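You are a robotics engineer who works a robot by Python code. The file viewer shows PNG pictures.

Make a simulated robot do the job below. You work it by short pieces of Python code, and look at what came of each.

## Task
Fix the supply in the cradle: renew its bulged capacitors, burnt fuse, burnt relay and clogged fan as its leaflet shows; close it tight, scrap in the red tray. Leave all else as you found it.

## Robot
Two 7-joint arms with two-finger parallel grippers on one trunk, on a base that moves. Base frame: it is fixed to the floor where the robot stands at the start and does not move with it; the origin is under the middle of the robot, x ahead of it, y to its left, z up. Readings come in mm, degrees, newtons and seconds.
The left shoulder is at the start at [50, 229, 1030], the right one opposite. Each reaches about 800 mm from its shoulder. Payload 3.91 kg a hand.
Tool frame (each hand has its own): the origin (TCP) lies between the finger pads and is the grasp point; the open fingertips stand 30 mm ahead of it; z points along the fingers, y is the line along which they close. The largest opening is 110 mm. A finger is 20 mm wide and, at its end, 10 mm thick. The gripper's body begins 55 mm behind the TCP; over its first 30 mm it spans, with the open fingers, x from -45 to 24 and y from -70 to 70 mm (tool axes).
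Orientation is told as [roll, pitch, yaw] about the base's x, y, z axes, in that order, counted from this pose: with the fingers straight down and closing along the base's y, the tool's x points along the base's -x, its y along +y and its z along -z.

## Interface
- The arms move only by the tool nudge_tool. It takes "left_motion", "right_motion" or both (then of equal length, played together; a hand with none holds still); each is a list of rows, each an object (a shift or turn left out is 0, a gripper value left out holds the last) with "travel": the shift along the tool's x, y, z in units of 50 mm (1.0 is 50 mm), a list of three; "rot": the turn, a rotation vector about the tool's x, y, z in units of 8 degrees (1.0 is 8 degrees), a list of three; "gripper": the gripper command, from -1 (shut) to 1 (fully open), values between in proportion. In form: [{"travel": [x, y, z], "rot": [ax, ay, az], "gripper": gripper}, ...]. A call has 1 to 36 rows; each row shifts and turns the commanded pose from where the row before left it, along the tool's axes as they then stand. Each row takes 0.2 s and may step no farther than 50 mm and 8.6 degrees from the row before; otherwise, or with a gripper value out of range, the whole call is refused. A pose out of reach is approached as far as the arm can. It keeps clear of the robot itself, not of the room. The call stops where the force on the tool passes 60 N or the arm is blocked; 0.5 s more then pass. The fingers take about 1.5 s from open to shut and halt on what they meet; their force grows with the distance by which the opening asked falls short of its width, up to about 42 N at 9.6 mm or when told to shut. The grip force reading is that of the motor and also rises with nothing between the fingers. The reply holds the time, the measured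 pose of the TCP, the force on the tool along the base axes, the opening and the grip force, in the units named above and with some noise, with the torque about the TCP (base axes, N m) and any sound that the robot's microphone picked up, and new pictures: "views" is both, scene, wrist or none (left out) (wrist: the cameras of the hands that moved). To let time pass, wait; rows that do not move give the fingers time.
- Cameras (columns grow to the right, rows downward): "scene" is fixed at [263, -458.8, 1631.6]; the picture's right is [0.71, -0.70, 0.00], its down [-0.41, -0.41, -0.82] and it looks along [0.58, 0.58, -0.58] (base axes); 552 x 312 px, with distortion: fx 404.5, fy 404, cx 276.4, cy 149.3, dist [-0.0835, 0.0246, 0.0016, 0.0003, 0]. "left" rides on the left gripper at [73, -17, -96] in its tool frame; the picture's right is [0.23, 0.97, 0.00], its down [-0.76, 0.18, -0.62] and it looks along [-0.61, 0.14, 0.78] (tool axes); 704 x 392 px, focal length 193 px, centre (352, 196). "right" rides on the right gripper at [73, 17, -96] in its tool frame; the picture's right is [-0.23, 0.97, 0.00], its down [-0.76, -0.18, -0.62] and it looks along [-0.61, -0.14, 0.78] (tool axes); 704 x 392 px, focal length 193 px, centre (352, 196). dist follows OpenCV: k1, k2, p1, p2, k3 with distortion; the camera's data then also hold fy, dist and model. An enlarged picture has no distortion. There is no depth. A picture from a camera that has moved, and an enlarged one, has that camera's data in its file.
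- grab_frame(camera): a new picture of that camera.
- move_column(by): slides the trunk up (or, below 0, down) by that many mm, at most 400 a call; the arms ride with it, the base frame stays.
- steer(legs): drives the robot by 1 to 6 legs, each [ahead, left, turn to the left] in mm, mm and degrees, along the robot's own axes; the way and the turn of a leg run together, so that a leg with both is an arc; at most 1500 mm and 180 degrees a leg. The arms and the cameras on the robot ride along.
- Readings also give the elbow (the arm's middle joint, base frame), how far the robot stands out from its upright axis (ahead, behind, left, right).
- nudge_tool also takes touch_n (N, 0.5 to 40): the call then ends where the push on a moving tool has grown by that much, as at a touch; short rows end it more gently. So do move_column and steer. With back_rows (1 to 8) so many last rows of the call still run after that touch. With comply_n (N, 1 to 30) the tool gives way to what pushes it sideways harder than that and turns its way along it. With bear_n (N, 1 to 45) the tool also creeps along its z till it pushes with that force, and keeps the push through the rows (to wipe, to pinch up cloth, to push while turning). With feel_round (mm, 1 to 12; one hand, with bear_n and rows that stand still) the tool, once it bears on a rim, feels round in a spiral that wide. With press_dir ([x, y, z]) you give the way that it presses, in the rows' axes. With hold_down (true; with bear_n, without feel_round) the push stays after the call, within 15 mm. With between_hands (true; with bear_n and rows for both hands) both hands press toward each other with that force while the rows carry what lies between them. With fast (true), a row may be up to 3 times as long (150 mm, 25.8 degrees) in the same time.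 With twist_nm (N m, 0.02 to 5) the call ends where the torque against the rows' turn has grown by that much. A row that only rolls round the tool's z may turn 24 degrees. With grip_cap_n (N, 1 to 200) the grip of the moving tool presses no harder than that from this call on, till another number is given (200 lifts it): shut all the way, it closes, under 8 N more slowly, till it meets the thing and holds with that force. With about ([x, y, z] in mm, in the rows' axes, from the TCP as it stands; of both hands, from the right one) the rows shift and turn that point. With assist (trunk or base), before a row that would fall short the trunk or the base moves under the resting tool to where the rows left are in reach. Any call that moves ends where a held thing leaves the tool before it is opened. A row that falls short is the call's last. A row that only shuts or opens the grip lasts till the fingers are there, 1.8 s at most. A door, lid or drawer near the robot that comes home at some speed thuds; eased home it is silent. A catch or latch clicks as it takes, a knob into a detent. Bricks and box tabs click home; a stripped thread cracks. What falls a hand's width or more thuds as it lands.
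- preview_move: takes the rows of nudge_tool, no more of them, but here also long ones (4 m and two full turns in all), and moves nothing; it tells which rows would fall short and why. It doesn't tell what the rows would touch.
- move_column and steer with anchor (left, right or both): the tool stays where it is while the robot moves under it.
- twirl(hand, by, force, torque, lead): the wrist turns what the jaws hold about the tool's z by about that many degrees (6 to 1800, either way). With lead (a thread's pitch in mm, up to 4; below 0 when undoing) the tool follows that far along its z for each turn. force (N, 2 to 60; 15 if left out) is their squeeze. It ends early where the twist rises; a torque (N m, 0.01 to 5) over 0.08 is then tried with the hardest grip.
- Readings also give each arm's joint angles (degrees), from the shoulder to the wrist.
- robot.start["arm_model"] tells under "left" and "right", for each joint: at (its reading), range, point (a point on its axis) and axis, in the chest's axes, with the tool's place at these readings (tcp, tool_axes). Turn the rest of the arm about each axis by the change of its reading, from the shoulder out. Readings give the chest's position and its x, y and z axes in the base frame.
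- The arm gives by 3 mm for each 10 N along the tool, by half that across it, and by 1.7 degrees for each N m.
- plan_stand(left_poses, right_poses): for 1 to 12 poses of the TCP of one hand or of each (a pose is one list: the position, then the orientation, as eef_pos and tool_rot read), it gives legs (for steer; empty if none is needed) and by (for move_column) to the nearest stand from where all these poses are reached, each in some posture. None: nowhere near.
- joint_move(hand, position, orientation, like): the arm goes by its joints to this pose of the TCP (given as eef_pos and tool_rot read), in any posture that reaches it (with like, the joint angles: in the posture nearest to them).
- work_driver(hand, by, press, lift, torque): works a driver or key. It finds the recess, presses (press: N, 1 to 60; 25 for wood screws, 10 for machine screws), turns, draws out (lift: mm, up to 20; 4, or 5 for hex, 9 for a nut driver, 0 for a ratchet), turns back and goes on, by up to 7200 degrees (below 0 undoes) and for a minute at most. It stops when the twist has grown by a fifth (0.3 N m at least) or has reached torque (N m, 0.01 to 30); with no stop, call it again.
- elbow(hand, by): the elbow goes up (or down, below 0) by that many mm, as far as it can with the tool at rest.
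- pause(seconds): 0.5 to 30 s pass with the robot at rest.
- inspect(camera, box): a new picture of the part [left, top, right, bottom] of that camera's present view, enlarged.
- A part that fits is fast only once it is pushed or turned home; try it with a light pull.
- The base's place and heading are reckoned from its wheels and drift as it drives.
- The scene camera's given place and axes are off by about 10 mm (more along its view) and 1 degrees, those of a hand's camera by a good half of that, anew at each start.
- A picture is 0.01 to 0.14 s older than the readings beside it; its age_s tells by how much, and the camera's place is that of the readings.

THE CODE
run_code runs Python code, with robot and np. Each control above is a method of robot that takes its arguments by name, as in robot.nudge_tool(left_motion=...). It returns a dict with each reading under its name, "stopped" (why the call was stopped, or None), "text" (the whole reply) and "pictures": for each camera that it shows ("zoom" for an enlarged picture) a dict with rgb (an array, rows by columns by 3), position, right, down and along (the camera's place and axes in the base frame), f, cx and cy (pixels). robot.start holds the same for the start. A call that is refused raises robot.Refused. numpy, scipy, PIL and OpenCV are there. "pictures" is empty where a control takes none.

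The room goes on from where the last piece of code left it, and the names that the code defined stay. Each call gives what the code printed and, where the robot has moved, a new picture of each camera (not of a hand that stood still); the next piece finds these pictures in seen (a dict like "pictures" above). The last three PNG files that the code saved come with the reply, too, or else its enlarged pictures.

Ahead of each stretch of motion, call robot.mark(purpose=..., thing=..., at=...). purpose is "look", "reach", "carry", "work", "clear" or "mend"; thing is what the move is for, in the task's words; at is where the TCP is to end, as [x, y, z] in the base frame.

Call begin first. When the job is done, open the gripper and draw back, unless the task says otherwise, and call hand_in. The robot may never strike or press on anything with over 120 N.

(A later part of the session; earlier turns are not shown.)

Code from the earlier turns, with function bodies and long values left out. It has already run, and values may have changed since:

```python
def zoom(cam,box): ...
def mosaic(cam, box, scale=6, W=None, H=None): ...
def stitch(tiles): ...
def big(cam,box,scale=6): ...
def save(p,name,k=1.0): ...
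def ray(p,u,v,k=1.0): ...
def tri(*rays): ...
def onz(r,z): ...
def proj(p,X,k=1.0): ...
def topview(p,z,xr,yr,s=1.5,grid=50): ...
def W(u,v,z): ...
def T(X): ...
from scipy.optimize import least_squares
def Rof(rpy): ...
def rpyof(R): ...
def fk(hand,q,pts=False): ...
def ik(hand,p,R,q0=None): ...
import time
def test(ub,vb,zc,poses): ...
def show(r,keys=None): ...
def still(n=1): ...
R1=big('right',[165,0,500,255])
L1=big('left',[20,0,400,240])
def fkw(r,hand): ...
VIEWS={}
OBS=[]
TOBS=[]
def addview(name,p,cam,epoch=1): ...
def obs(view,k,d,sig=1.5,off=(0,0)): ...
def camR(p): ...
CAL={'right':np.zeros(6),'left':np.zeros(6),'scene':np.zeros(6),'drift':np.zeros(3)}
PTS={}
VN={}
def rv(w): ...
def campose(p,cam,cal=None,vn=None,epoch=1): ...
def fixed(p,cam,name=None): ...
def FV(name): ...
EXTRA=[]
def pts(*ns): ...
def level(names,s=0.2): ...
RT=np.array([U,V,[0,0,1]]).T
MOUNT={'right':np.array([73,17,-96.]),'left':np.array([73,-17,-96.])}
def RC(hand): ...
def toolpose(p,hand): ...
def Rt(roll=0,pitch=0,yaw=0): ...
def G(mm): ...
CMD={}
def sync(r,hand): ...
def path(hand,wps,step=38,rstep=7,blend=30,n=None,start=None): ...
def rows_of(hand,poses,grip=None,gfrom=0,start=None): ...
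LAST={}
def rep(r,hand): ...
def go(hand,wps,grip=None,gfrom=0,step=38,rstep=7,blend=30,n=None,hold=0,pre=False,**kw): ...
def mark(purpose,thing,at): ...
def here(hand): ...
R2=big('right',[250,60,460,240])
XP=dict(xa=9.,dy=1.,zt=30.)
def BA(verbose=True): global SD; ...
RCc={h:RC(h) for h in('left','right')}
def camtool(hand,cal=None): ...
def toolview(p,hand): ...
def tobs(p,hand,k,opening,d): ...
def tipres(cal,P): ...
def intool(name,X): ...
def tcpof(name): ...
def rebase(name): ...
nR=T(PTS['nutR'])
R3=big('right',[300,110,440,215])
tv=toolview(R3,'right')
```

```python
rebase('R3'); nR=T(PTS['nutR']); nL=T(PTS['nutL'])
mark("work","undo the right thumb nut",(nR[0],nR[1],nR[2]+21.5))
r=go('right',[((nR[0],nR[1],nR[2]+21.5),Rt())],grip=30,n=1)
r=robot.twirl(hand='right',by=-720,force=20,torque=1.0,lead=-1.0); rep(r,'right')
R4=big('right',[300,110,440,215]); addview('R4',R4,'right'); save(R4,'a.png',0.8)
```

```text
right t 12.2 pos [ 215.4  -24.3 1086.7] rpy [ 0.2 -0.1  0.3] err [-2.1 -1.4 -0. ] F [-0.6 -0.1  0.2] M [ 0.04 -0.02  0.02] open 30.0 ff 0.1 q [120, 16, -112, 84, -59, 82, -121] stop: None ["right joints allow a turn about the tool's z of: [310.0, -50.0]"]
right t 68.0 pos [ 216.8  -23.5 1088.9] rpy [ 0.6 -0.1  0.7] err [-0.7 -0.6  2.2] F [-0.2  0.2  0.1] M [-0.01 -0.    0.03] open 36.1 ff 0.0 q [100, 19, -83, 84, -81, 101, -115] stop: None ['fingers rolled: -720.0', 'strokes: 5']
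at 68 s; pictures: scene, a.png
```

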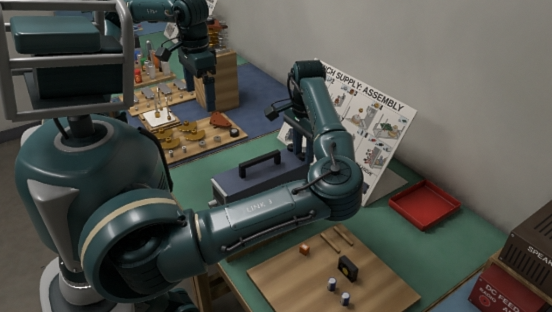

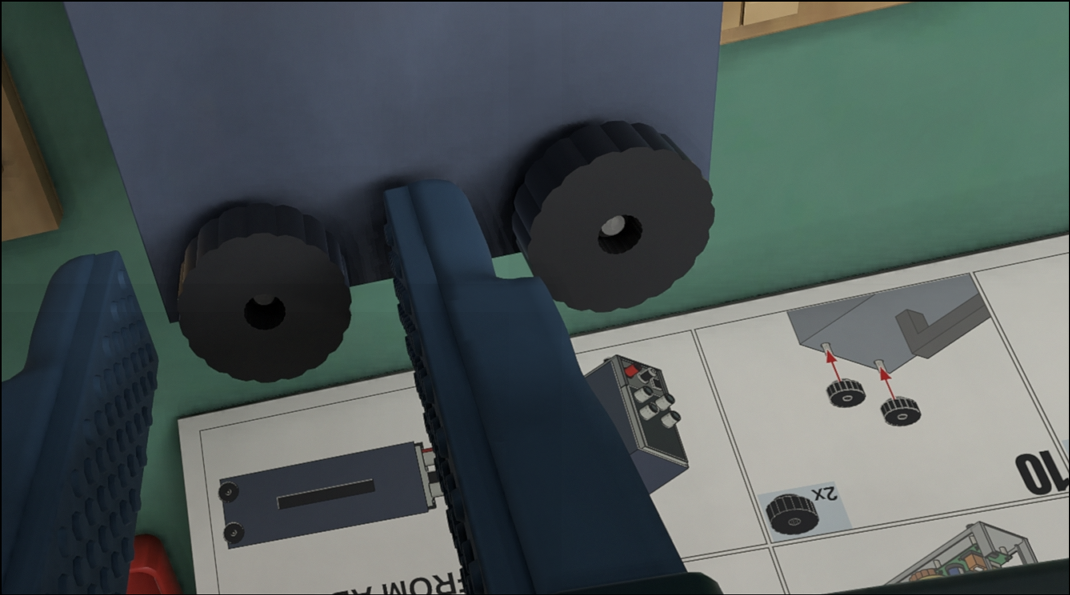

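```python
obs('R4',.8,dict(nutL=(620,234),cBR=(170,323),bBL=(59,229),lfR=(178,420)))
def fitview(name):
    # pose of one view from known points, held near its reading
    w=VIEWS[name];p=w['p'];l=[o for o in OBS if o[0]==name and o[1] in PTS]
    X=np.array([PTS[o[1]] for o in l]);uv=np.array([o[2:4] for o in l]);sg=np.array([o[4] for o in l])
    def f(x):
        t,R=campose(p,w['cam'],None,x);c=(X-t)@R;e=(c[:,:2]/c[:,2:]*p['f']+[p['cx'],p['cy']]-uv)/sg[:,None]
        return np.r_[e.ravel(),x/[1,1,1,.1,.1,.1]]
    s=least_squares(f,np.zeros(6),loss='soft_l1',f_scale=2);VN[name]=s.x
    print(name,'shift',s.x,'res',dict(zip([o[1] for o in l],np.hypot(*s.fun[:-6].reshape(-1,2).T).round(1).tolist())),'tcp',T(tcpof(name)[0]))
fitview('R4')
def zonaxis(r,X):
    o,d=r; s=((np.array(X)-o)[:2]@d[:2])/(d[:2]@d[:2]); return T(o+d*s)
print(zonaxis(ray(FV('R4'),265,312,.8),PTS['nutR']),zonaxis(ray(FV('R4'),263,295,.8),PTS['nutR']),zonaxis(ray(FV('R3'),257,302,.8),PTS['nutR']))
t0=time.time()
r=robot.twirl(hand='right',by=-1800,force=15,lead=-0.8); rep(r,'right'); print(time.time()-t0)
R5=big('right',[300,110,410,170]); addview('R5',R5,'right'); save(R5,'a.png',1)
```

```text
R4 shift [ 0.63  1.01  0.85 -0.01 -0.04  0.02] res {'nutL': 0.3, 'cBR': 0.0, 'bBL': 0.6, 'lfR': 0.2} tcp [ 217.58  -22.99 1087.9 ]
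[ 217.51  -22.85 1066.73] [ 217.48  -23.01 1062.21] [ 217.49  -22.91 1062.6 ]
right t 122.2 pos [ 215.7  -23.8 1093.7] rpy [ 0.5 -0.7 31.1] err [-1.8 -0.9  7. ] F [-0.3  0.4 -0.2] M [-0.04 -0.03 -0.04] open 23.3 ff 12.7 q [99, 18, -79, 84, -83, 103, -145] stop: it has come off its thread and is still held ['fingers rolled: -750.0', 'strokes: 5', 'stopped: it has come off its thread and is still held']
29.60840892791748
at 122 s; pictures: scene, right, a.png
```

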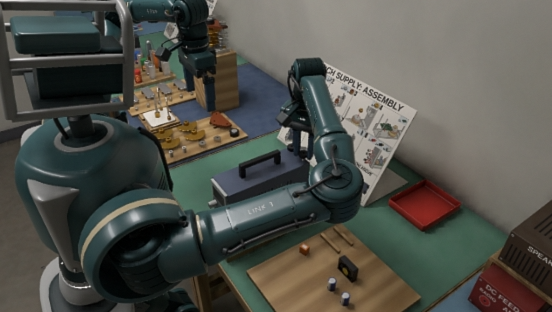

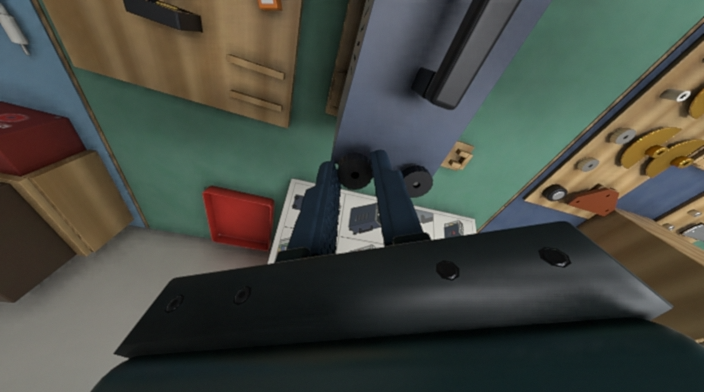

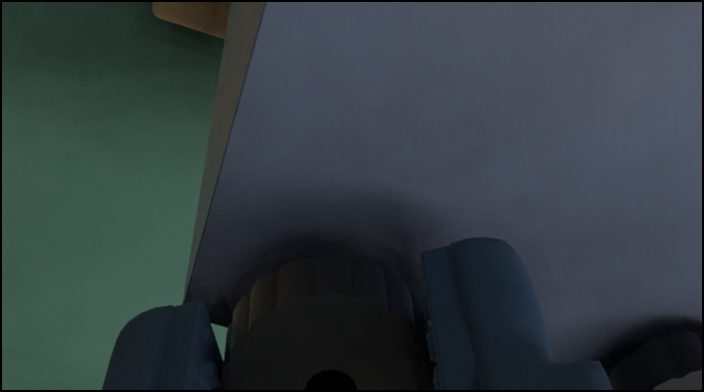

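```python
BIAS={'right':np.array([1.5,.4,-1.0]),'left':np.zeros(3)}
def sync(r,hand): CMD[hand]=[np.array(r[hand+'_eef_pos'],float)+RT@BIAS[hand],Rof(r[hand+'_tool_rot'])]
sync(r,'right'); h=here('right')
mark("carry","right thumb nut to the parts board",(75,-175,908))
r=go('right',[((h[0],h[1],1135),None),((150,-165,1125),Rt(yaw=10)),((75,-175,990),Rt()),((75,-175,922),Rt())],blend=18)
r=go('right',[((75,-175,900),Rt())],step=5,touch_n=3)
P=big('right',[300,130,410,190]); save(P,'a.png',1)
```

```text
right t 125.0 pos [  73.5 -173.5  922.4] rpy [-0.1 -0.1  0.3] err [-1.5  1.5  0.4] F [ 0.  -0.7 -0.4] M [ 0.    0.   -0.01] open 22.9 ff 39.9 q [87, 57, -98, 130, -98, 83, -107] stop: None ["right joints allow a turn about the tool's z of: [280.0, -60.0]"]
right t 126.6 pos [  73.9 -174.8  909.4] rpy [-0.1 -0.1  0.3] err [-1.1  0.2  9.4] F [-0.8  0.1 -0.2] M [-0.02 -0.04  0.02] open 22.9 ff 40.0 q [85, 57, -99, 129, -100, 82, -108] stop: stopped in row 6 (right hand): the force on the tool changed by as much as was asked; the commanded pose now lies on the row's line, as far along as the tool got ["right joints allow a turn about the tool's z of: [280.0, -60.0]", "stopped in row 6 (right hand): the force on the tool changed by as much as was asked; the commanded pose now lies on the row's line, as far along as the tool got"]
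at 127 s; pictures: scene, right, a.png
```

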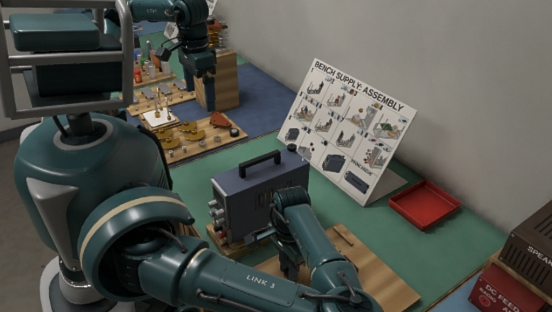

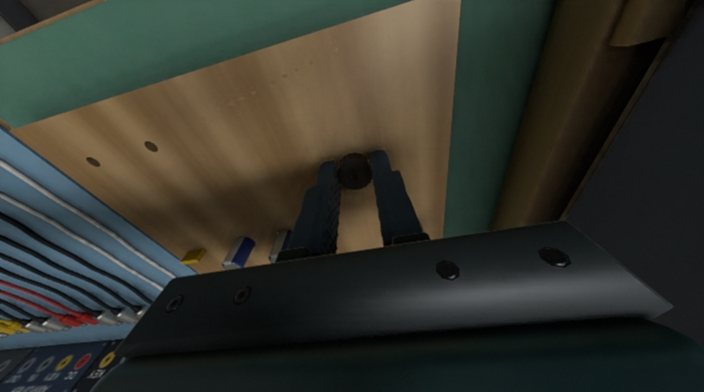

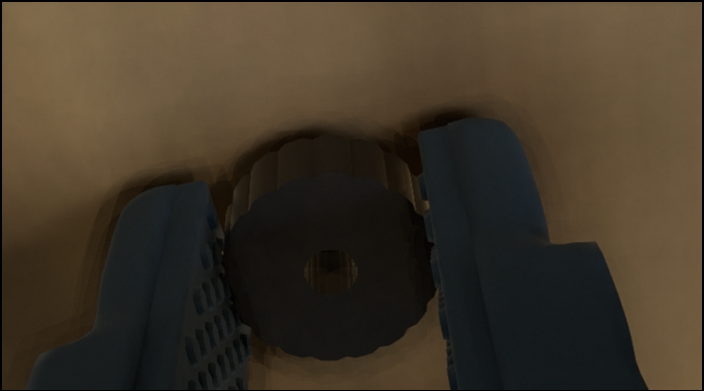

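```python
def rep(r,hand):
    LAST['r']=r
    p=np.array(r[hand+'_eef_pos']);R=Rof(r[hand+'_tool_rot'])
    extra=[l for l in r['text'].split('\n') if not l.startswith(('time','left_','right_','trunk','robot x','stands','chest','stopped','right joints allow','left joints allow'))]
    print(hand,'t',r['time'],'pos',T(p).round(1),'rpy',rpyof(RT.T@R).round(1),'err',(T(p)-T(CMD[hand][0])).round(1),'F',(RT.T@np.array(r[hand+'_force'])).round(1),'M',(RT.T@np.array(r[hand+'_torque'])).round(2),'open',r[hand+'_opening'],'ff',r[hand+'_finger_force'],'q',np.round(r[hand+'_joint angles']).astype(int).tolist(),('STOP: '+r['stopped'][:110]) if r['stopped'] else '',extra or '')
def grip(hand,mm,**kw):
    r=robot.nudge_tool(**{hand+'_motion':[{'gripper':G(mm)}]},**kw);rep(r,hand);return r
NUT1=here('right').copy();print(NUT1)
mark("clear","right thumb nut",(75,-175,960))
grip('right',36)
mark("reach","left thumb nut of the cover",(nL[0],nL[1],nL[2]+21.5))
r=go('right',[((75,-175,1010),Rt()),((130,-150,1140),None),((nL[0],nL[1],1150),None),((nL[0],nL[1],nL[2]+40),None)],blend=20)
R6=big('right',[250,90,440,215]); addview('R6',R6,'right'); save(R6,'a.png',.8)
print(proj(fixed(R6,'right'),PTS['nutL'],.8),proj(fixed(R6,'right'),PTS['cBR'],.8))
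```

```text
[  75.36 -174.35  908.4 ]
right t 127.2 pos [  73.9 -174.8  909.4] rpy [-0.2  0.  -0.3] err [-1.5 -0.4  1. ] F [-0.3  0.1  0. ] M [-0.   -0.03  0.01] open 35.7 ff 0.2 q [85, 57, -99, 129, -100, 82, -107]  
right t 130.4 pos [ 215.8   22.9 1106.3] rpy [ 0.2  0.3 -0.3] err [-1.4 -2.   0.9] F [0.7 0.  0.3] M [ 0.02 -0.01  0.03] open 35.7 ff 0.1 q [107, 10, -90, 76, -74, 97, -114]  
[525.15 347.39] [183.58 428.26]
at 130 s; pictures: scene, right, a.png
```

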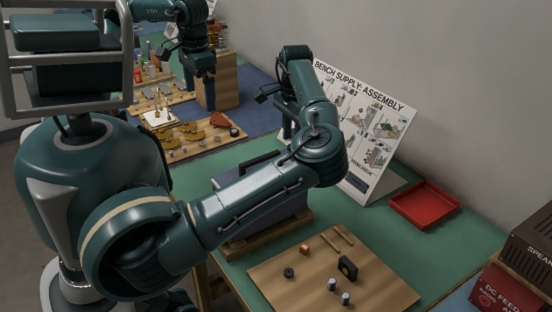

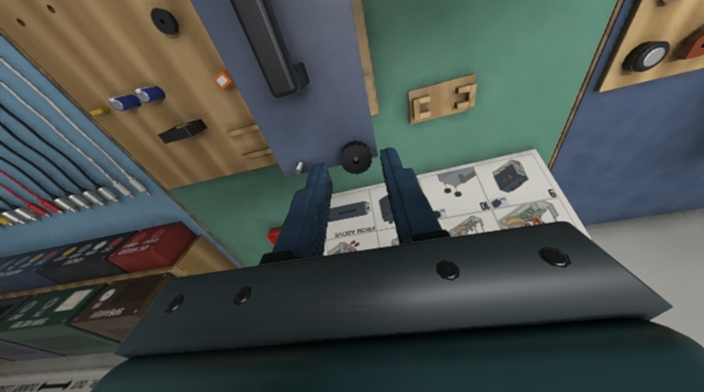

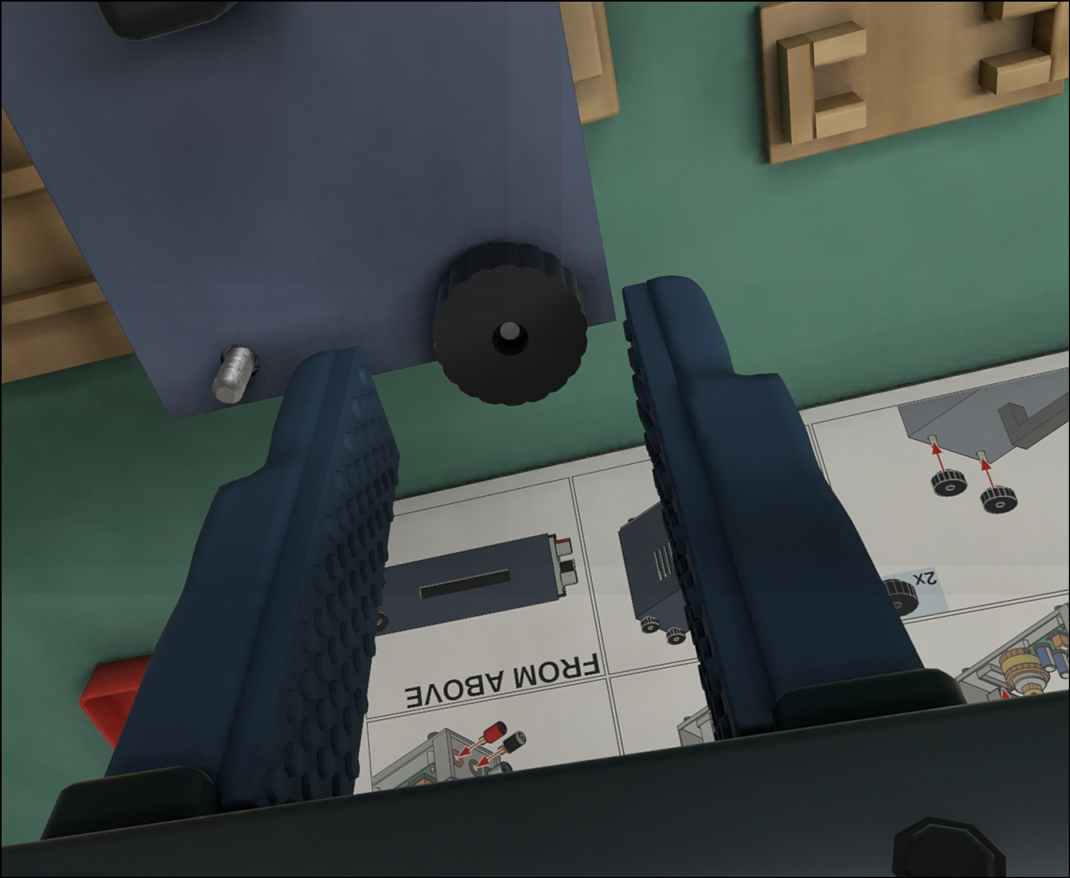

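```python
obs('R6',.8,dict(nutL=(510,338),cBR=(172,419),cBL=(615,320),stFR=(762,7),studR=(228,394)))
fitview('R6');rebase('R6')
print(intool('R6',PTS['nutL']))
mark("work","undo the left thumb nut",(nL[0],nL[1],nL[2]+21.5))
r=go('right',[((nL[0],nL[1],nL[2]+21.2),Rt())],grip=31,step=12,hold=1)
R7=big('right',[300,140,410,200]); addview('R7',R7,'right'); save(R7,'a.png',1)
print(proj(toolview(R7,'right'),[0,0,21.2]))
```

```text
R6 shift [ 1.98  1.43  0.68 -0.06  0.01  0.05] res {'nutL': 1.1, 'cBR': 0.6, 'stFR': 1.2} tcp [ 217.83   23.42 1105.83]
[ 0.36  1.34 40.47]
right t 131.2 pos [ 215.9   25.5 1086.8] rpy [-0.1 -0.2 -0.4] err [-1.4  0.5  0.2] F [-1.6  0.1  0.7] M [ 0.02 -0.02 -0.01] open 30.7 ff 0.1 q [105, 10, -91, 78, -76, 95, -113]  
[332.19 210.78]
at 131 s; pictures: scene, right, a.png
```

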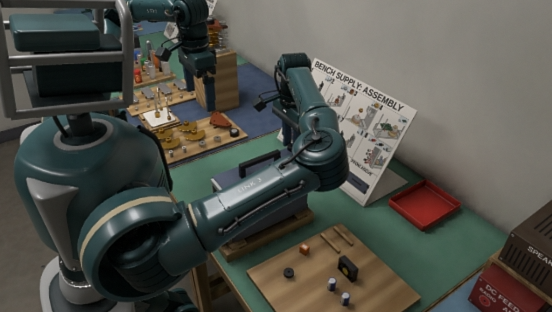

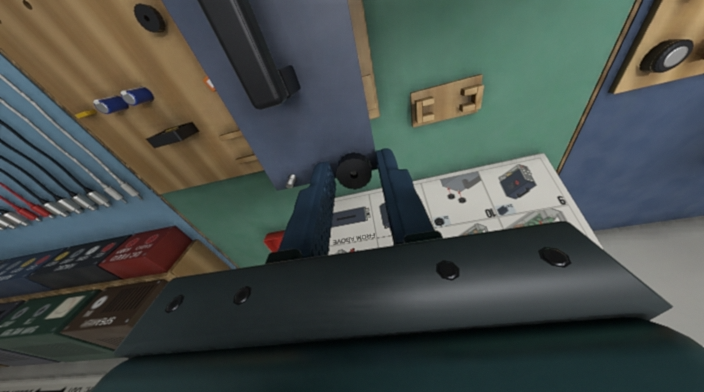

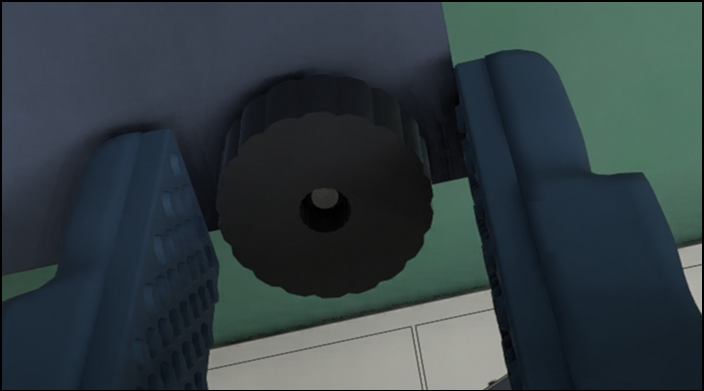

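```python
r=robot.twirl(hand='right',by=-1800,force=15,torque=1.0,lead=-0.8); rep(r,'right')
P=big('right',[300,140,410,200]); save(P,'a.png',1)
```

```text
right t 199.7 pos [ 215.7   23.1 1090.1] rpy [ 0.7 -0.2 40.2] err [-1.6 -1.8  3.5] F [-0.4  0.5  0.5] M [ 0.   -0.01 -0.02] open 36.4 ff 0.1 q [98, 10, -80, 78, -85, 103, -152]  ['fingers rolled: -940.0', 'strokes: 6']
at 200 s; pictures: scene, right, a.png
```

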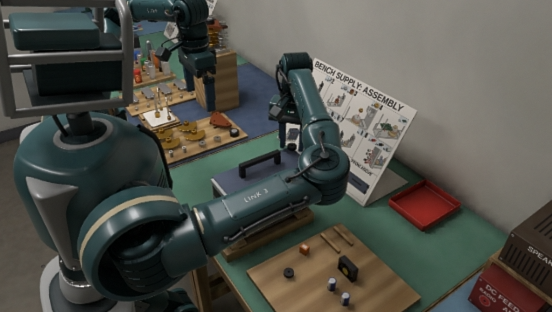

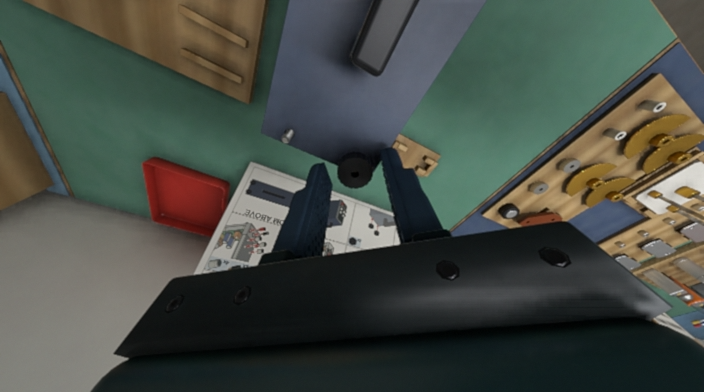

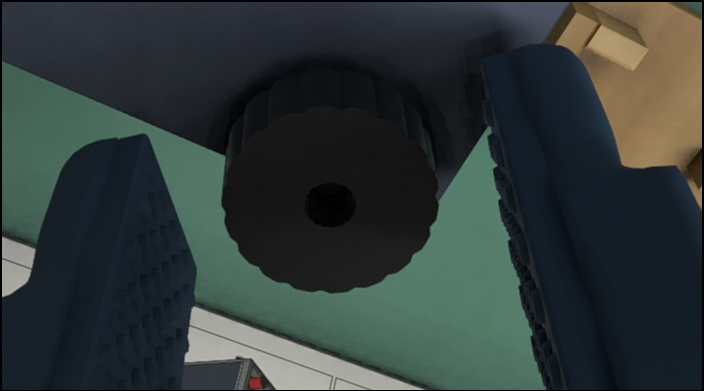

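```python
r=robot.twirl(hand='right',by=-900,force=15,lead=-0.8); rep(r,'right')
P=big('right',[300,140,410,200]); save(P,'a.png',.7)
```

```text
right t 240.4 pos [ 216.3   24.4 1094.7] rpy [ 1.  -0.2 40.4] err [-1.  -0.5  8.1] F [-1.6  0.2  0.3] M [-0.03 -0.02 -0.02] open 22.4 ff 12.1 q [100, 10, -82, 77, -82, 101, -153] STOP: it has come off its thread and is still held ['fingers rolled: -540.0', 'strokes: 4']
at 240 s; pictures: scene, right, a.png
```

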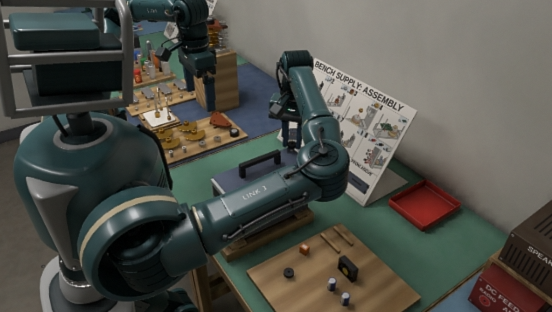

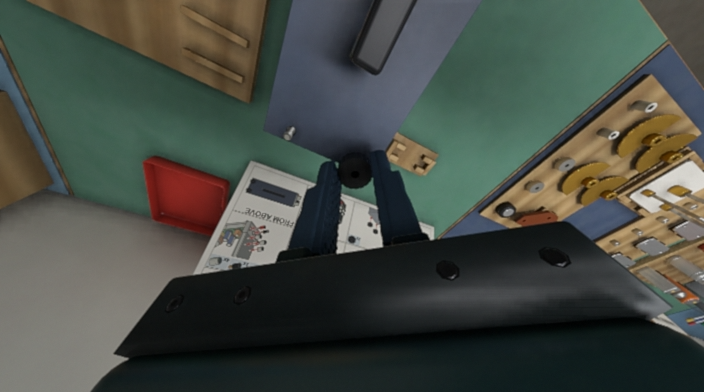

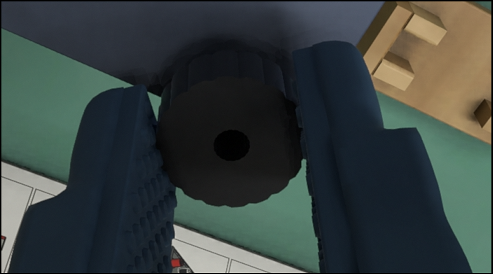

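```python
sync(r,'right'); h=here('right')
mark("carry","left thumb nut to the parts board",(75,-228,908))
r=go('right',[((h[0],h[1],1138),None),((170,-170,1125),Rt(yaw=15)),((75,-228,990),Rt()),((75,-228,918),Rt())],blend=18)
r=go('right',[((75,-228,902),Rt())],step=5,touch_n=3)
NUT2=here('right').copy();print(NUT2)
mark("clear","left thumb nut",(130,-190,1090))
grip('right',36)
def go2(wl,wr,gl=None,gr=None,step=38,hold=0,blend=30,pre=False,**kw):
    n=max(len(path('left',wl,step,blend=blend)),len(path('right',wr,step,blend=blend)))
    pl=path('left',wl,step,blend=blend,n=n);pr=path('right',wr,step,blend=blend,n=n);pl+=[pl[-1]]*hold;pr+=[pr[-1]]*hold
    a=dict(left_motion=rows_of('left',pl,gl),right_motion=rows_of('right',pr,gr))
    if pre: print(robot.preview_move(**a)['text']);return
    r=robot.nudge_tool(**a,**kw)
    CMD['left']=list(pl[-1]);CMD['right']=list(pr[-1]);rep(r,'left');rep(r,'right')
    if r['stopped']: sync(r,'left');sync(r,'right')
    return r
sync(r,'left')
mark("reach","handle of the cover",(113,0,1130))
r=go2([((105,20,1175),Rt()),((113,0,1132),Rt())],[((75,-228,980),None),((110,-215,1080),None)],gl=40,hold=2)
L2=big('left',[230,0,470,215]); addview('L2',L2,'left'); save(L2,'a.png',.6)
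f=fixed(L2,'left');print({n:proj(f,PTS[n],.6).round(0).tolist() for n in('cFR','cFL','cBR','stFR','stFL','rel')})
```

```text
right t 243.6 pos [  73.1 -230.5  918.7] rpy [-0.2  0.   0.1] err [-1.9 -2.5  0.7] F [-0.4  0.4  0. ] M [-0.03 -0.01 -0.01] open 21.8 ff 40.6 q [83, 68, -95, 130, -100, 83, -118]  
right t 245.1 pos [  73.2 -228.6  910.1] rpy [-0.2 -0.1  0.1] err [-1.8 -0.6  8.1] F [-0.3  0.4  0.5] M [0.01 0.   0.  ] open 21.8 ff 40.6 q [81, 67, -95, 129, -101, 82, -118] STOP: stopped in row 5 (right hand): the force on the tool changed by as much as was asked; the commanded pose now l 
[  74.67 -228.24  909.1 ]
right t 245.7 pos [  73.8 -229.   910.1] rpy [-0.2 -0.1  0.1] err [-0.9 -0.8  1. ] F [-0.1 -0.7 -1. ] M [ 0.03 -0.    0.02] open 35.8 ff 0.0 q [81, 67, -95, 129, -101, 82, -118]  
left t 247.5 pos [ 112.3   -0.1 1130.5] rpy [ 0.1  0.3 -0.1] err [-0.7 -0.1 -1.5] F [-0.1 -1.2 -0.1] M [0.05 0.03 0.01] open 39.5 ff 0.0 q [128, 10, -103, 94, -53, 84, -102]  
right t 247.5 pos [ 108.6 -216.1 1079.4] rpy [-0.3 -0.1  0. ] err [-1.4 -1.1 -0.6] F [ 0.6  0.5 -0.1] M [0.02 0.02 0.03] open 35.8 ff 0.1 q [101, 60, -81, 119, -76, 103, -119]  
{'cFR': [311.0, -152.0], 'cFL': [760.0, -3.0], 'cBR': [246.0, 784.0], 'stFR': [562.0, 600.0], 'stFL': [709.0, 630.0], 'rel': [100.0, 375.0]}
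at 248 s; pictures: scene, right, left, a.png
```

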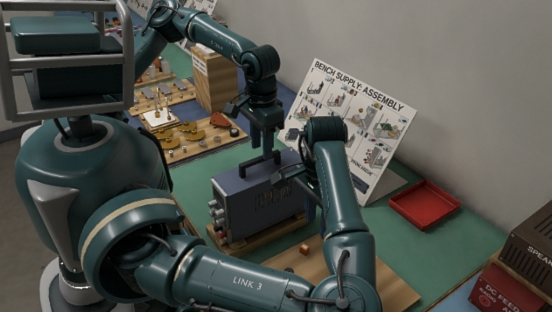

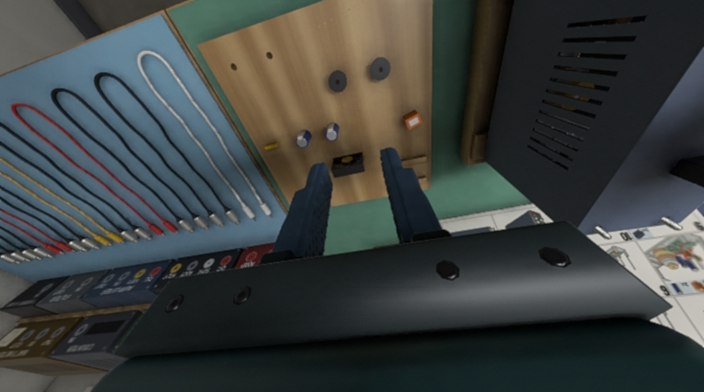

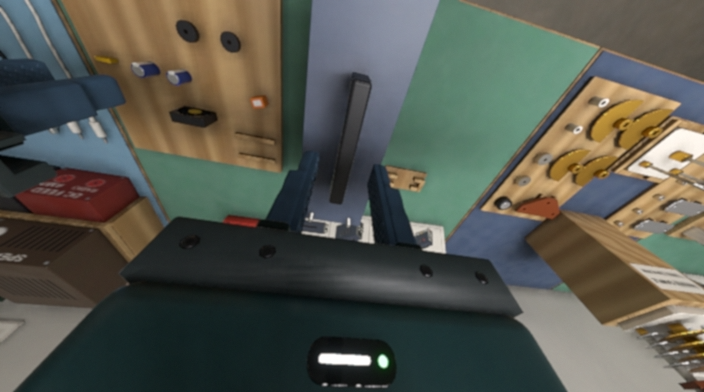

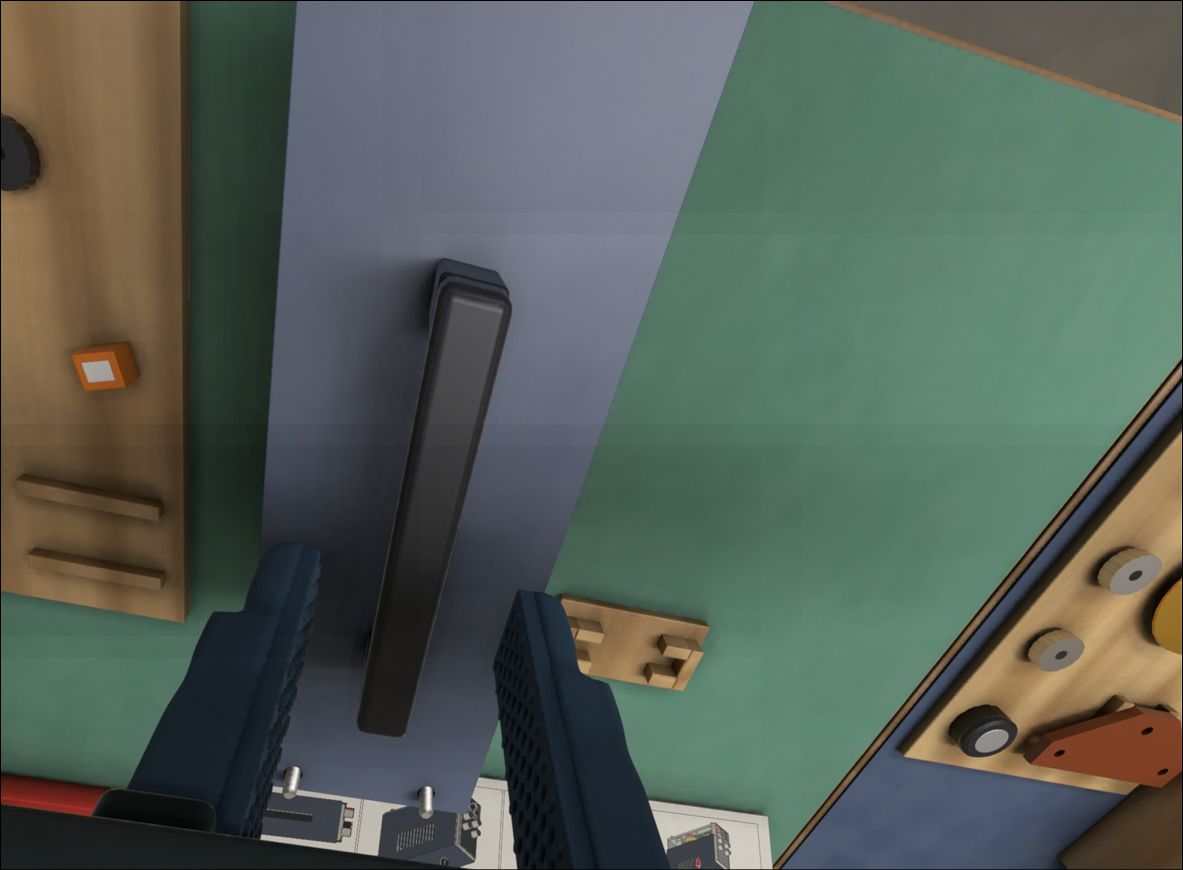

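```python
obs('L2',.6,dict(rel=(98,372),bBL=(184,622),stFR=(562,599),stFL=(709,626),cBL=(468,812),studR=(289,793),studL=(426,813),lfL=(768,817),hF=(474,296),hB=(381,735)))
obs('R1',.8,dict(hF=(1076,396),hB=(1125,801)),3);obs('L1',.75,dict(hF=(634,423),hB=(773,818)),3)
obs('R3',.8,dict(studR=(257,302),studL=(606,228)));obs('R2',.8,dict(studR=(509,433),studL=(782,373)));obs('R6',.8,dict(studL=(510,330)))
tobs(L2,'left',.6,39.5,{(1,-1):(319,549),(1,1):(520,590),(-1,1):(493,667)})
BA();pts('hF','hB','studR','studL','cBL','cBR','cFL','cFR','nutL','bFL')
print(intool('L2',PTS['hF']),intool('L2',PTS['hB']),T(tcpof('L2')[0]))
R8=big('right',[190,20,450,200]); addview('R8',R8,'right'); save(R8,'a.png',.7)
```

```text
cost 41.2 n 342 {'xa': 9.68, 'dy': 0.95, 'zt': 29.69}
right [-1.86  0.51 11.5   0.61 -0.18  0.34] +- [0.35 0.66 1.04 0.11 0.13 0.11]
left [ 5.08 -0.03 -2.53 -0.14  0.17  0.65] +- [0.39 0.7  1.09 0.13 0.12 0.12]
hF [  56.53   -0.71 1085.65] [0.61 0.52 1.57]
hB [ 160.92    0.04 1088.19] [1.06 0.56 1.67]
studR [ 217.61  -23.76 1060.6 ] [0.81 0.53 1.57]
studL [ 216.77   24.28 1062.07] [0.85 0.41 1.57]
cBL [ 224.74   40.84 1050.73] [0.85 0.49 1.43]
cBR [ 224.87  -40.11 1050.84] [0.73 0.54 1.41]
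cFL [   3.34   40.59 1050.6 ] [0.6  0.55 1.41]
cFR [   3.85  -40.69 1050.65] [0.6  0.6  1.41]
nutL [ 216.3    24.2  1065.46] [0.81 0.4  1.5 ]
bFL [   0.44 -109.64  872.45] [0.79 0.87 1.9 ]
[57.29 -0.36 45.57] [-47.08   0.61  42.6 ] [ 114.01   -0.6  1130.99]
at 248 s; pictures: a.png
```

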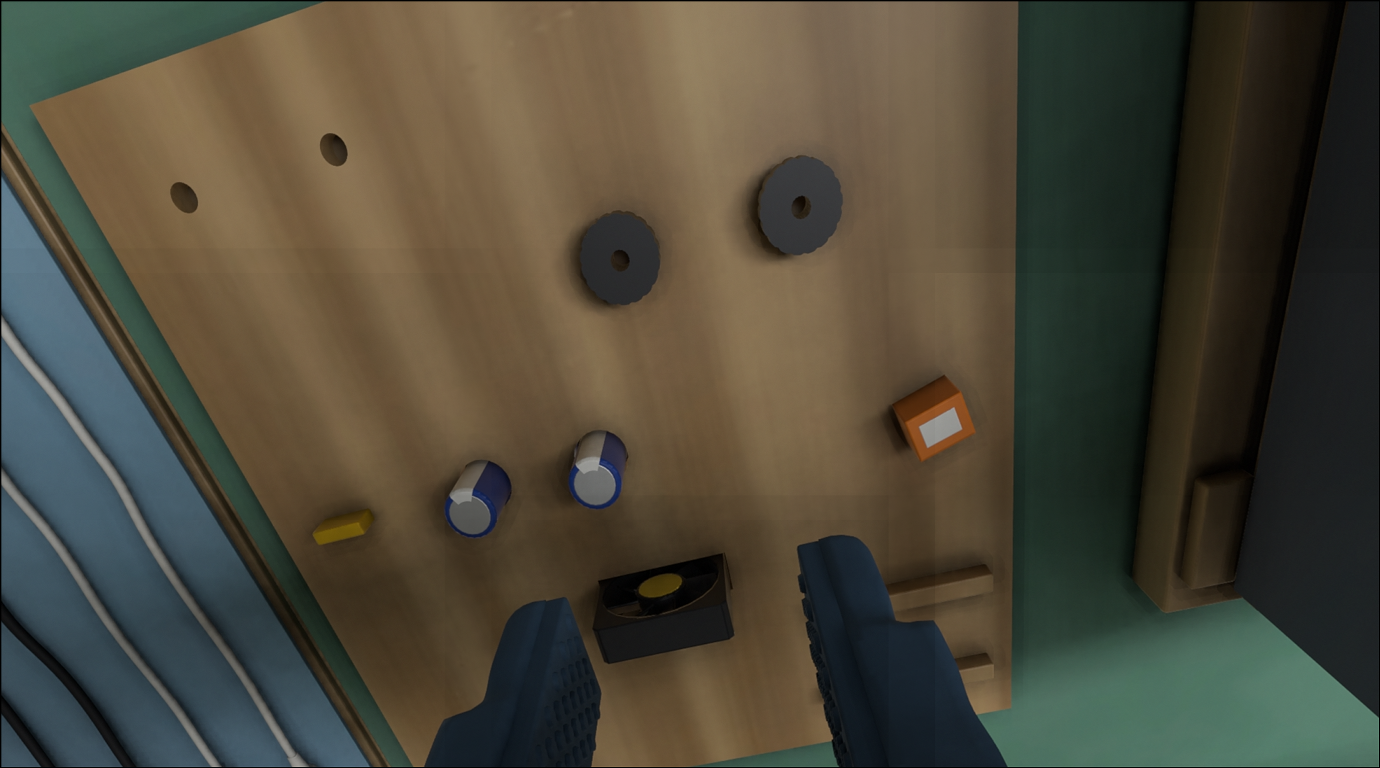

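```python
obs('R8',.7,dict(bFR=(30,105),h1=(184,198),h2=(334,150),bBL=(1011,708),rel=(941,427),cap1=(595,486),cap2=(470,516),hub=(660,586),nut1=(801,207),nut2=(620,261)))
fitview('R8');rebase('R8');rebase('L2')
mark("reach","handle of the cover",(113,0,1098))
r=go('left',[((113,0.1,1098),Rt())],grip=24,step=20)
r=grip('left',0)
L3=big('left',[230,0,470,240],scale=3); addview('L3',L3,'left'); save(L3,'a.png',1)
mark("carry","the cover, off the supply",(113,0,1280))
r=go('left',[((113,0.1,1118),Rt())],step=8,hold=2,touch_n=20)
```

```text
R8 shift [ 0.64  0.29 -1.15  0.01  0.01 -0.01] res {'bFR': 0.3, 'h1': 0.7, 'h2': 0.6, 'bBL': 1.3, 'rel': 0.8, 'cap1': 0.8, 'cap2': 1.1, 'hub': 0.2} tcp [ 109.97 -215.85 1079.14]
left t 248.5 pos [ 113.3   -1.1 1098.1] rpy [-0.2 -0.3 -0.1] err [ 0.3 -1.2  0.1] F [ 0.1 -0.5 -0.7] M [-0.03 -0.03  0.  ] open 23.2 ff 0.1 q [125, 10, -105, 97, -57, 79, -100]  
left t 249.1 pos [ 113.3   -0.8 1098.1] rpy [-0.2 -0.3 -0.1] err [ 0.3 -0.9  0.1] F [-0.7  1.8 -0.2] M [ 0.   -0.02  0.  ] open 14.0 ff 42.2 q [125, 10, -105, 98, -57, 80, -100]  
left t 250.6 pos [ 113.3   -0.2 1117.9] rpy [-0.2 -0.3 -0.1] err [ 0.3 -0.3 -0.1] F [ 0.1  0.4 -4.1] M [ 0.03 -0.   -0.04] open 14.0 ff 42.6 q [126, 10, -103, 96, -55, 82, -100]
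at 251 s; pictures: scene, left, a.png
```

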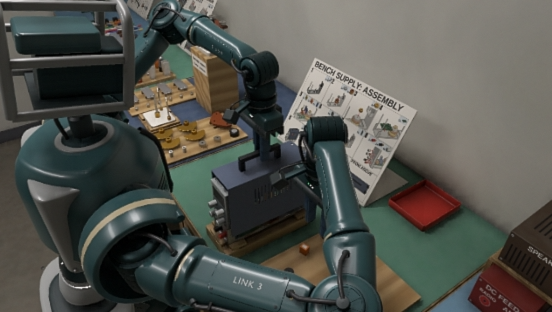

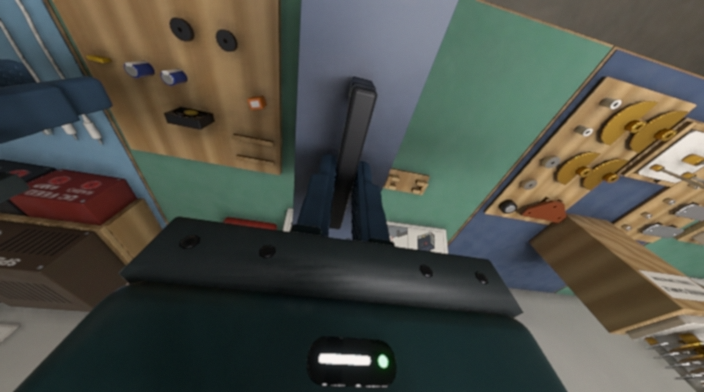

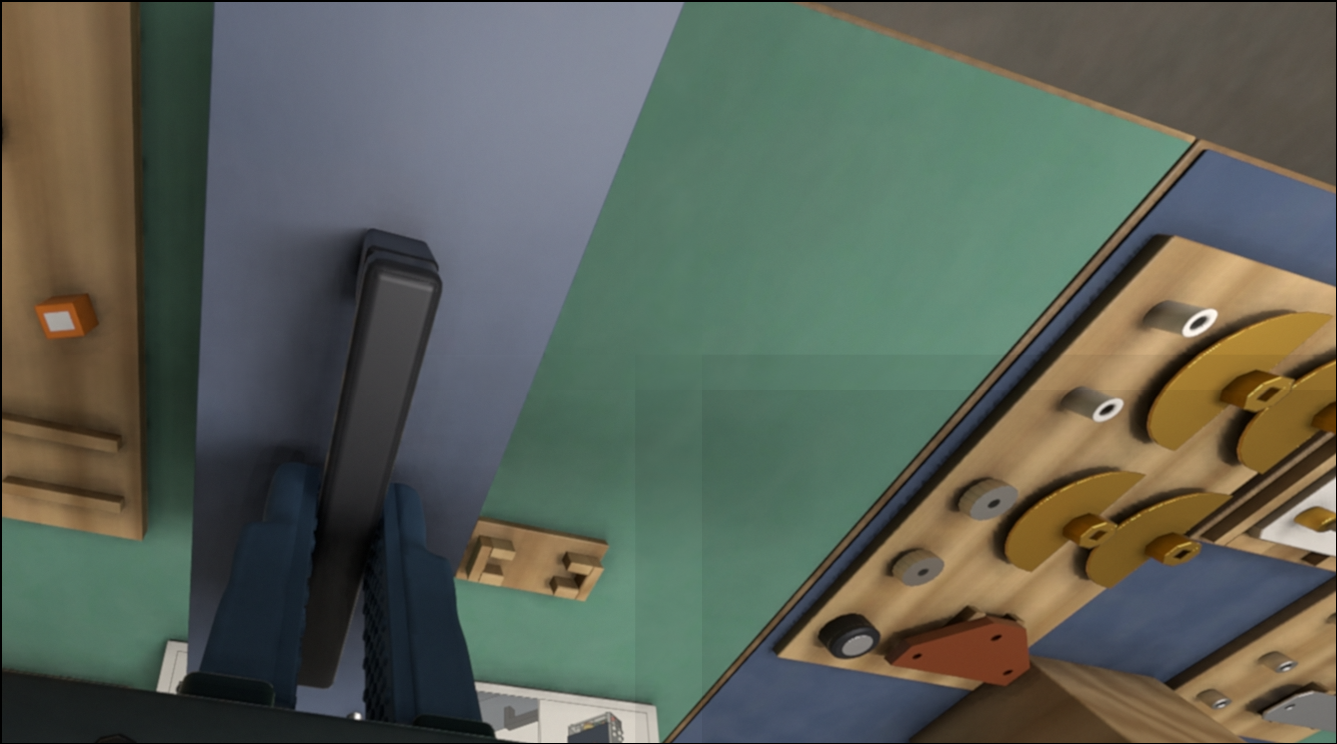

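```python
go('left',[((113,0.1,1280),Rt()),((108,275,1280),Rt()),((108,275,1070),Rt())],blend=10,pre=True)
r=go('left',[((113,0.1,1280),Rt())],step=25,comply_n=6)
R9=big('right',[440,0,704,240],scale=4); addview('R9',R9,'right'); save(R9,'a.png',.7)
```

```text
19 every row is in reach
left t 252.6 pos [ 111.8    0.1 1279.9] rpy [-0.2 -0.2 -0.2] err [-1.2 -0.  -0.1] F [ 0.7  0.1 -4.8] M [-0.03 -0.05  0.01] open 14.0 ff 41.8 q [135, 6, -92, 72, -47, 105, -108]
at 253 s; pictures: scene, left, a.png
```

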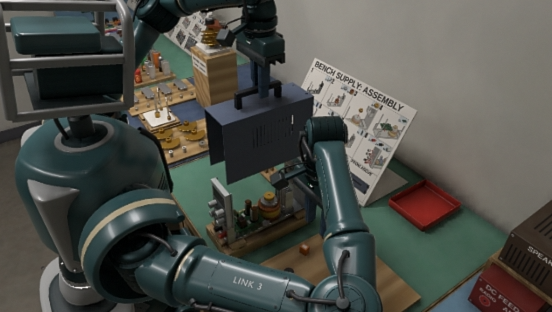

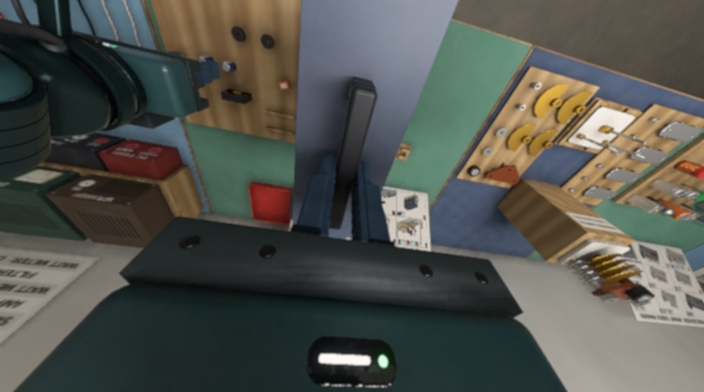

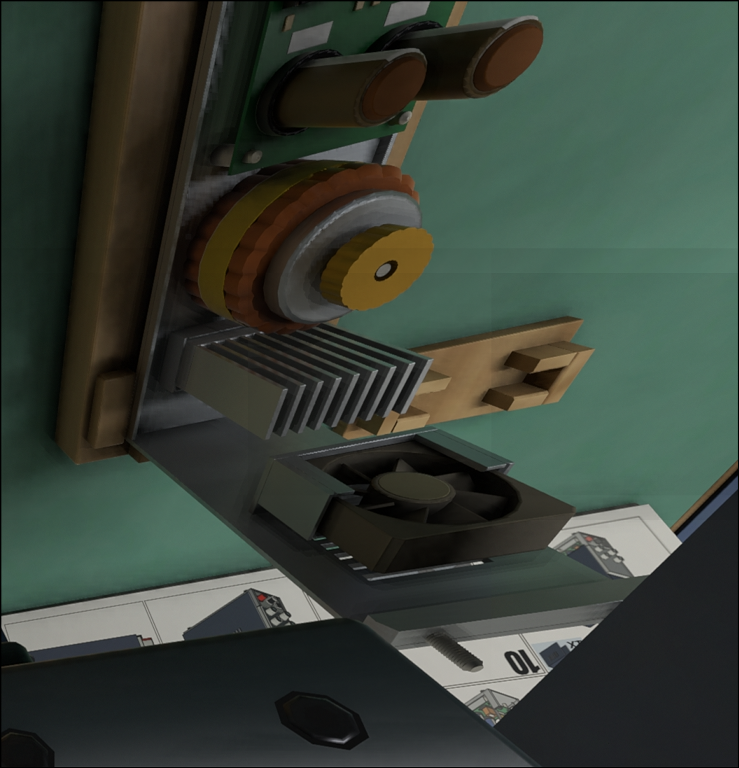

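```python
S2=big('scene',[200,75,320,255]); addview('S2',S2,'scene',0)
mark("carry","the cover to the mat on the left",(108,275,1060))
r=go('left',[((108,275,1280),Rt()),((108,275,1072),Rt())],blend=50)
r=go('left',[((108,275,1050),Rt())],step=5,touch_n=6)
COV=here('left').copy();print(COV)
S3=big('scene',[200,165,292,255]); addview('S3',S3,'scene',0); save(S3,'a.png',1.6)
```

```text
left t 255.7 pos [ 106.5  275.7 1072. ] rpy [-0.2 -0.3 -0.1] err [-1.5  0.7  0. ] F [ 0.   0.4 -4.2] M [-0.02  0.03 -0.01] open 14.0 ff 41.7 q [126, 62, -112, 122, -71, 90, -122]  
left t 257.4 pos [ 108.7  275.3 1056.5] rpy [-0.2 -0.3 -0.1] err [0.7 0.3 6.5] F [-1.   0.7 -2.1] M [-0.04 -0.06  0.04] open 14.0 ff 41.8 q [124, 62, -112, 122, -73, 89, -122] STOP: stopped in row 6 (left hand): the force on the tool changed by as much as was asked; the commanded pose now li 
[ 108.73  275.31 1056.5 ]
at 257 s; pictures: scene, left, a.png
```

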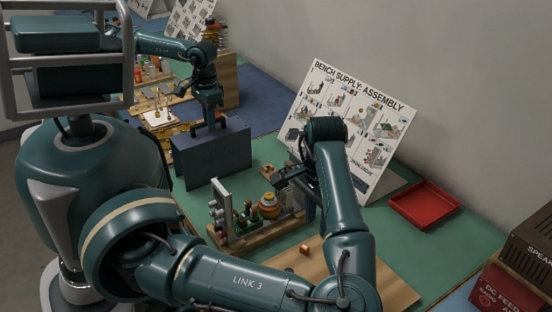

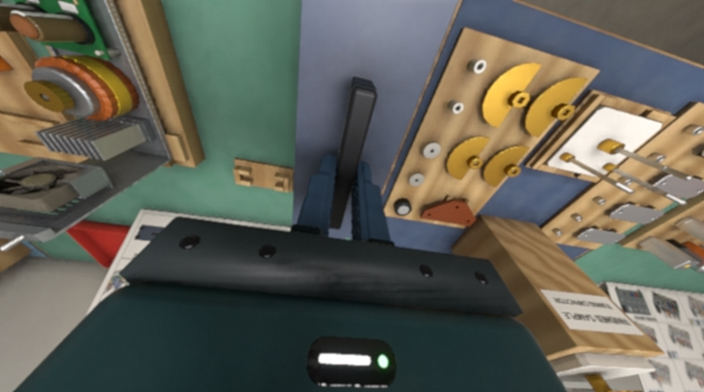

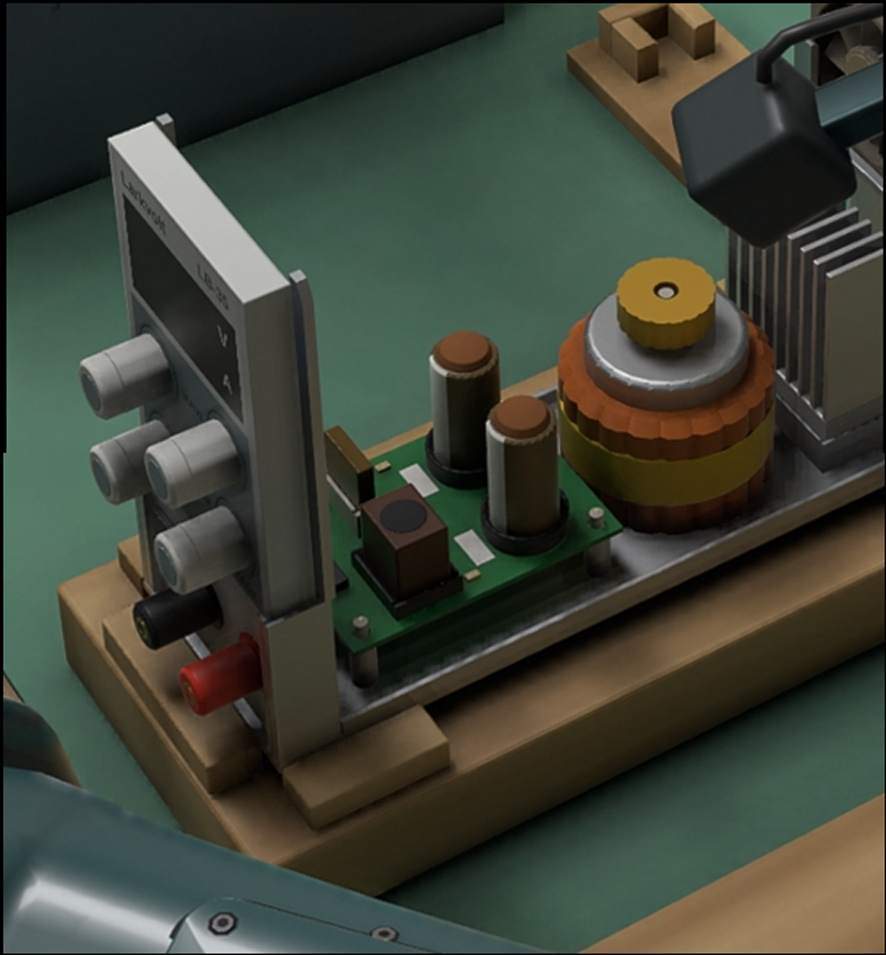

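```python
obs('S3',1.6,dict(ocR=(523,413),ocL=(465,347),tstud=(666,292),pegBR=(596,514),pcbBR=(622,527),mR=(475,547),mL=(420,480),pFL=(109,139),red=(190,697),blk=(142,626)),2)
obs('R9',.7,dict(ocR=(393,88),ocL=(510,56),tstud=(385,269),pegBR=(254,156),pcbBR=(231,166),mR=(311,37),mL=(407,13),studR=(476,666)))
# R9 was taken from the same pose as R8
VN['R9']=VN['R8'].copy()
def samepose(a,b):
    def g(cal,P): return 0.
    return g
def merge(src,dst):
    # re-express the observations of src in the pixels of dst (same camera pose)
    a,b=VIEWS[src]['p'],VIEWS[dst]['p'];s=b['f']/a['f']
    for i,o in enumerate(OBS):
        if o[0]==src: OBS[i]=(dst,o[1],(o[2]-a['cx'])*s+b['cx'],(o[3]-a['cy'])*s+b['cy'],o[4]*s)
merge('R9','R8')
BA();pts('ocR','ocL','tstud','pegBR','pcbBR','mR','mL','pFL','pFR','nut1','nut2','rel','cap1','cap2','hub')
f=FV('S3');zp=PTS['mR'][2]
for n,(u,v,z) in dict(pcbFR=(355,651,zp),relbotFR=(397,600,zp+4),relbotBR=(447,577,zp+4),postR=(299,274,1050),panelBR=(290,284,1048),panelFR=(245,304,1048),postL=(165,119,1050)).items(): print(n,T(onz(ray(f,u,v,1.6),z)))
for z in (935,940,945,950): print(z,'relay top',[T(onz(ray(f,u,v,1.6),z))[:2].round(1).tolist() for u,v in((396,550),(447,528),(411,486),(361,507))],'fuse',[T(onz(ray(f,u,v,1.6),z))[:2].round(1).tolist() for u,v in((359,476),(374,470),(338,428))])
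save(np.zeros((8,8,3),np.uint8),'n.png')
```

```text
cost 48.9 n 400 {'xa': 9.68, 'dy': 0.95, 'zt': 29.7}
right [-1.68  0.55 11.54  0.63 -0.26  0.35] +- [0.32 0.65 1.04 0.11 0.12 0.1 ]
left [ 5.23  0.05 -2.58 -0.11  0.11  0.65] +- [0.37 0.7  1.09 0.13 0.12 0.11]
ocR [ 79.68 -16.31 956.42] [1.25 1.97 2.65]
ocL [ 79.56  13.13 956.36] [1.23 2.06 2.53]
tstud [132.21  -0.79 961.01] [3.23 4.04 4.83]
pegBR [ 95.97 -24.   918.7 ] [1.59 2.13 3.24]
pcbBR [ 96.08 -35.76 924.4 ] [1.57 2.03 3.19]
mR [ 65.   -13.93 915.65] [1.1  1.73 2.63]
mL [ 66.16  16.92 913.35] [1.14 1.94 2.66]
pFL [  -2.88   34.88 1048.08] [0.57 0.52 1.34]
pFR [  -2.67  -34.95 1048.1 ] [0.57 0.57 1.35]
Traceback (most recent call last):
  File "code30", line 15, in <module>
    BA();pts('ocR','ocL','tstud','pegBR','pcbBR','mR','mL','pFL','pFR','nut1','nut2','rel','cap1','cap2','hub')
         ~~~^^^^^^^^^^^^^^^^^^^^^^^^^^^^^^^^^^^^^^^^^^^^^^^^^^^^^^^^^^^^^^^^^^^^^^^^^^^^^^^^^^^^^^^^^^^^^^^^^^^
  File "code12", line 69, in pts
    for n in ns or PTS: print(n,T(PTS[n]),SD.get(n))
                                  ~~~^^^
KeyError: 'nut1'
at 257 s; pictures: none, as the robot has not moved
```

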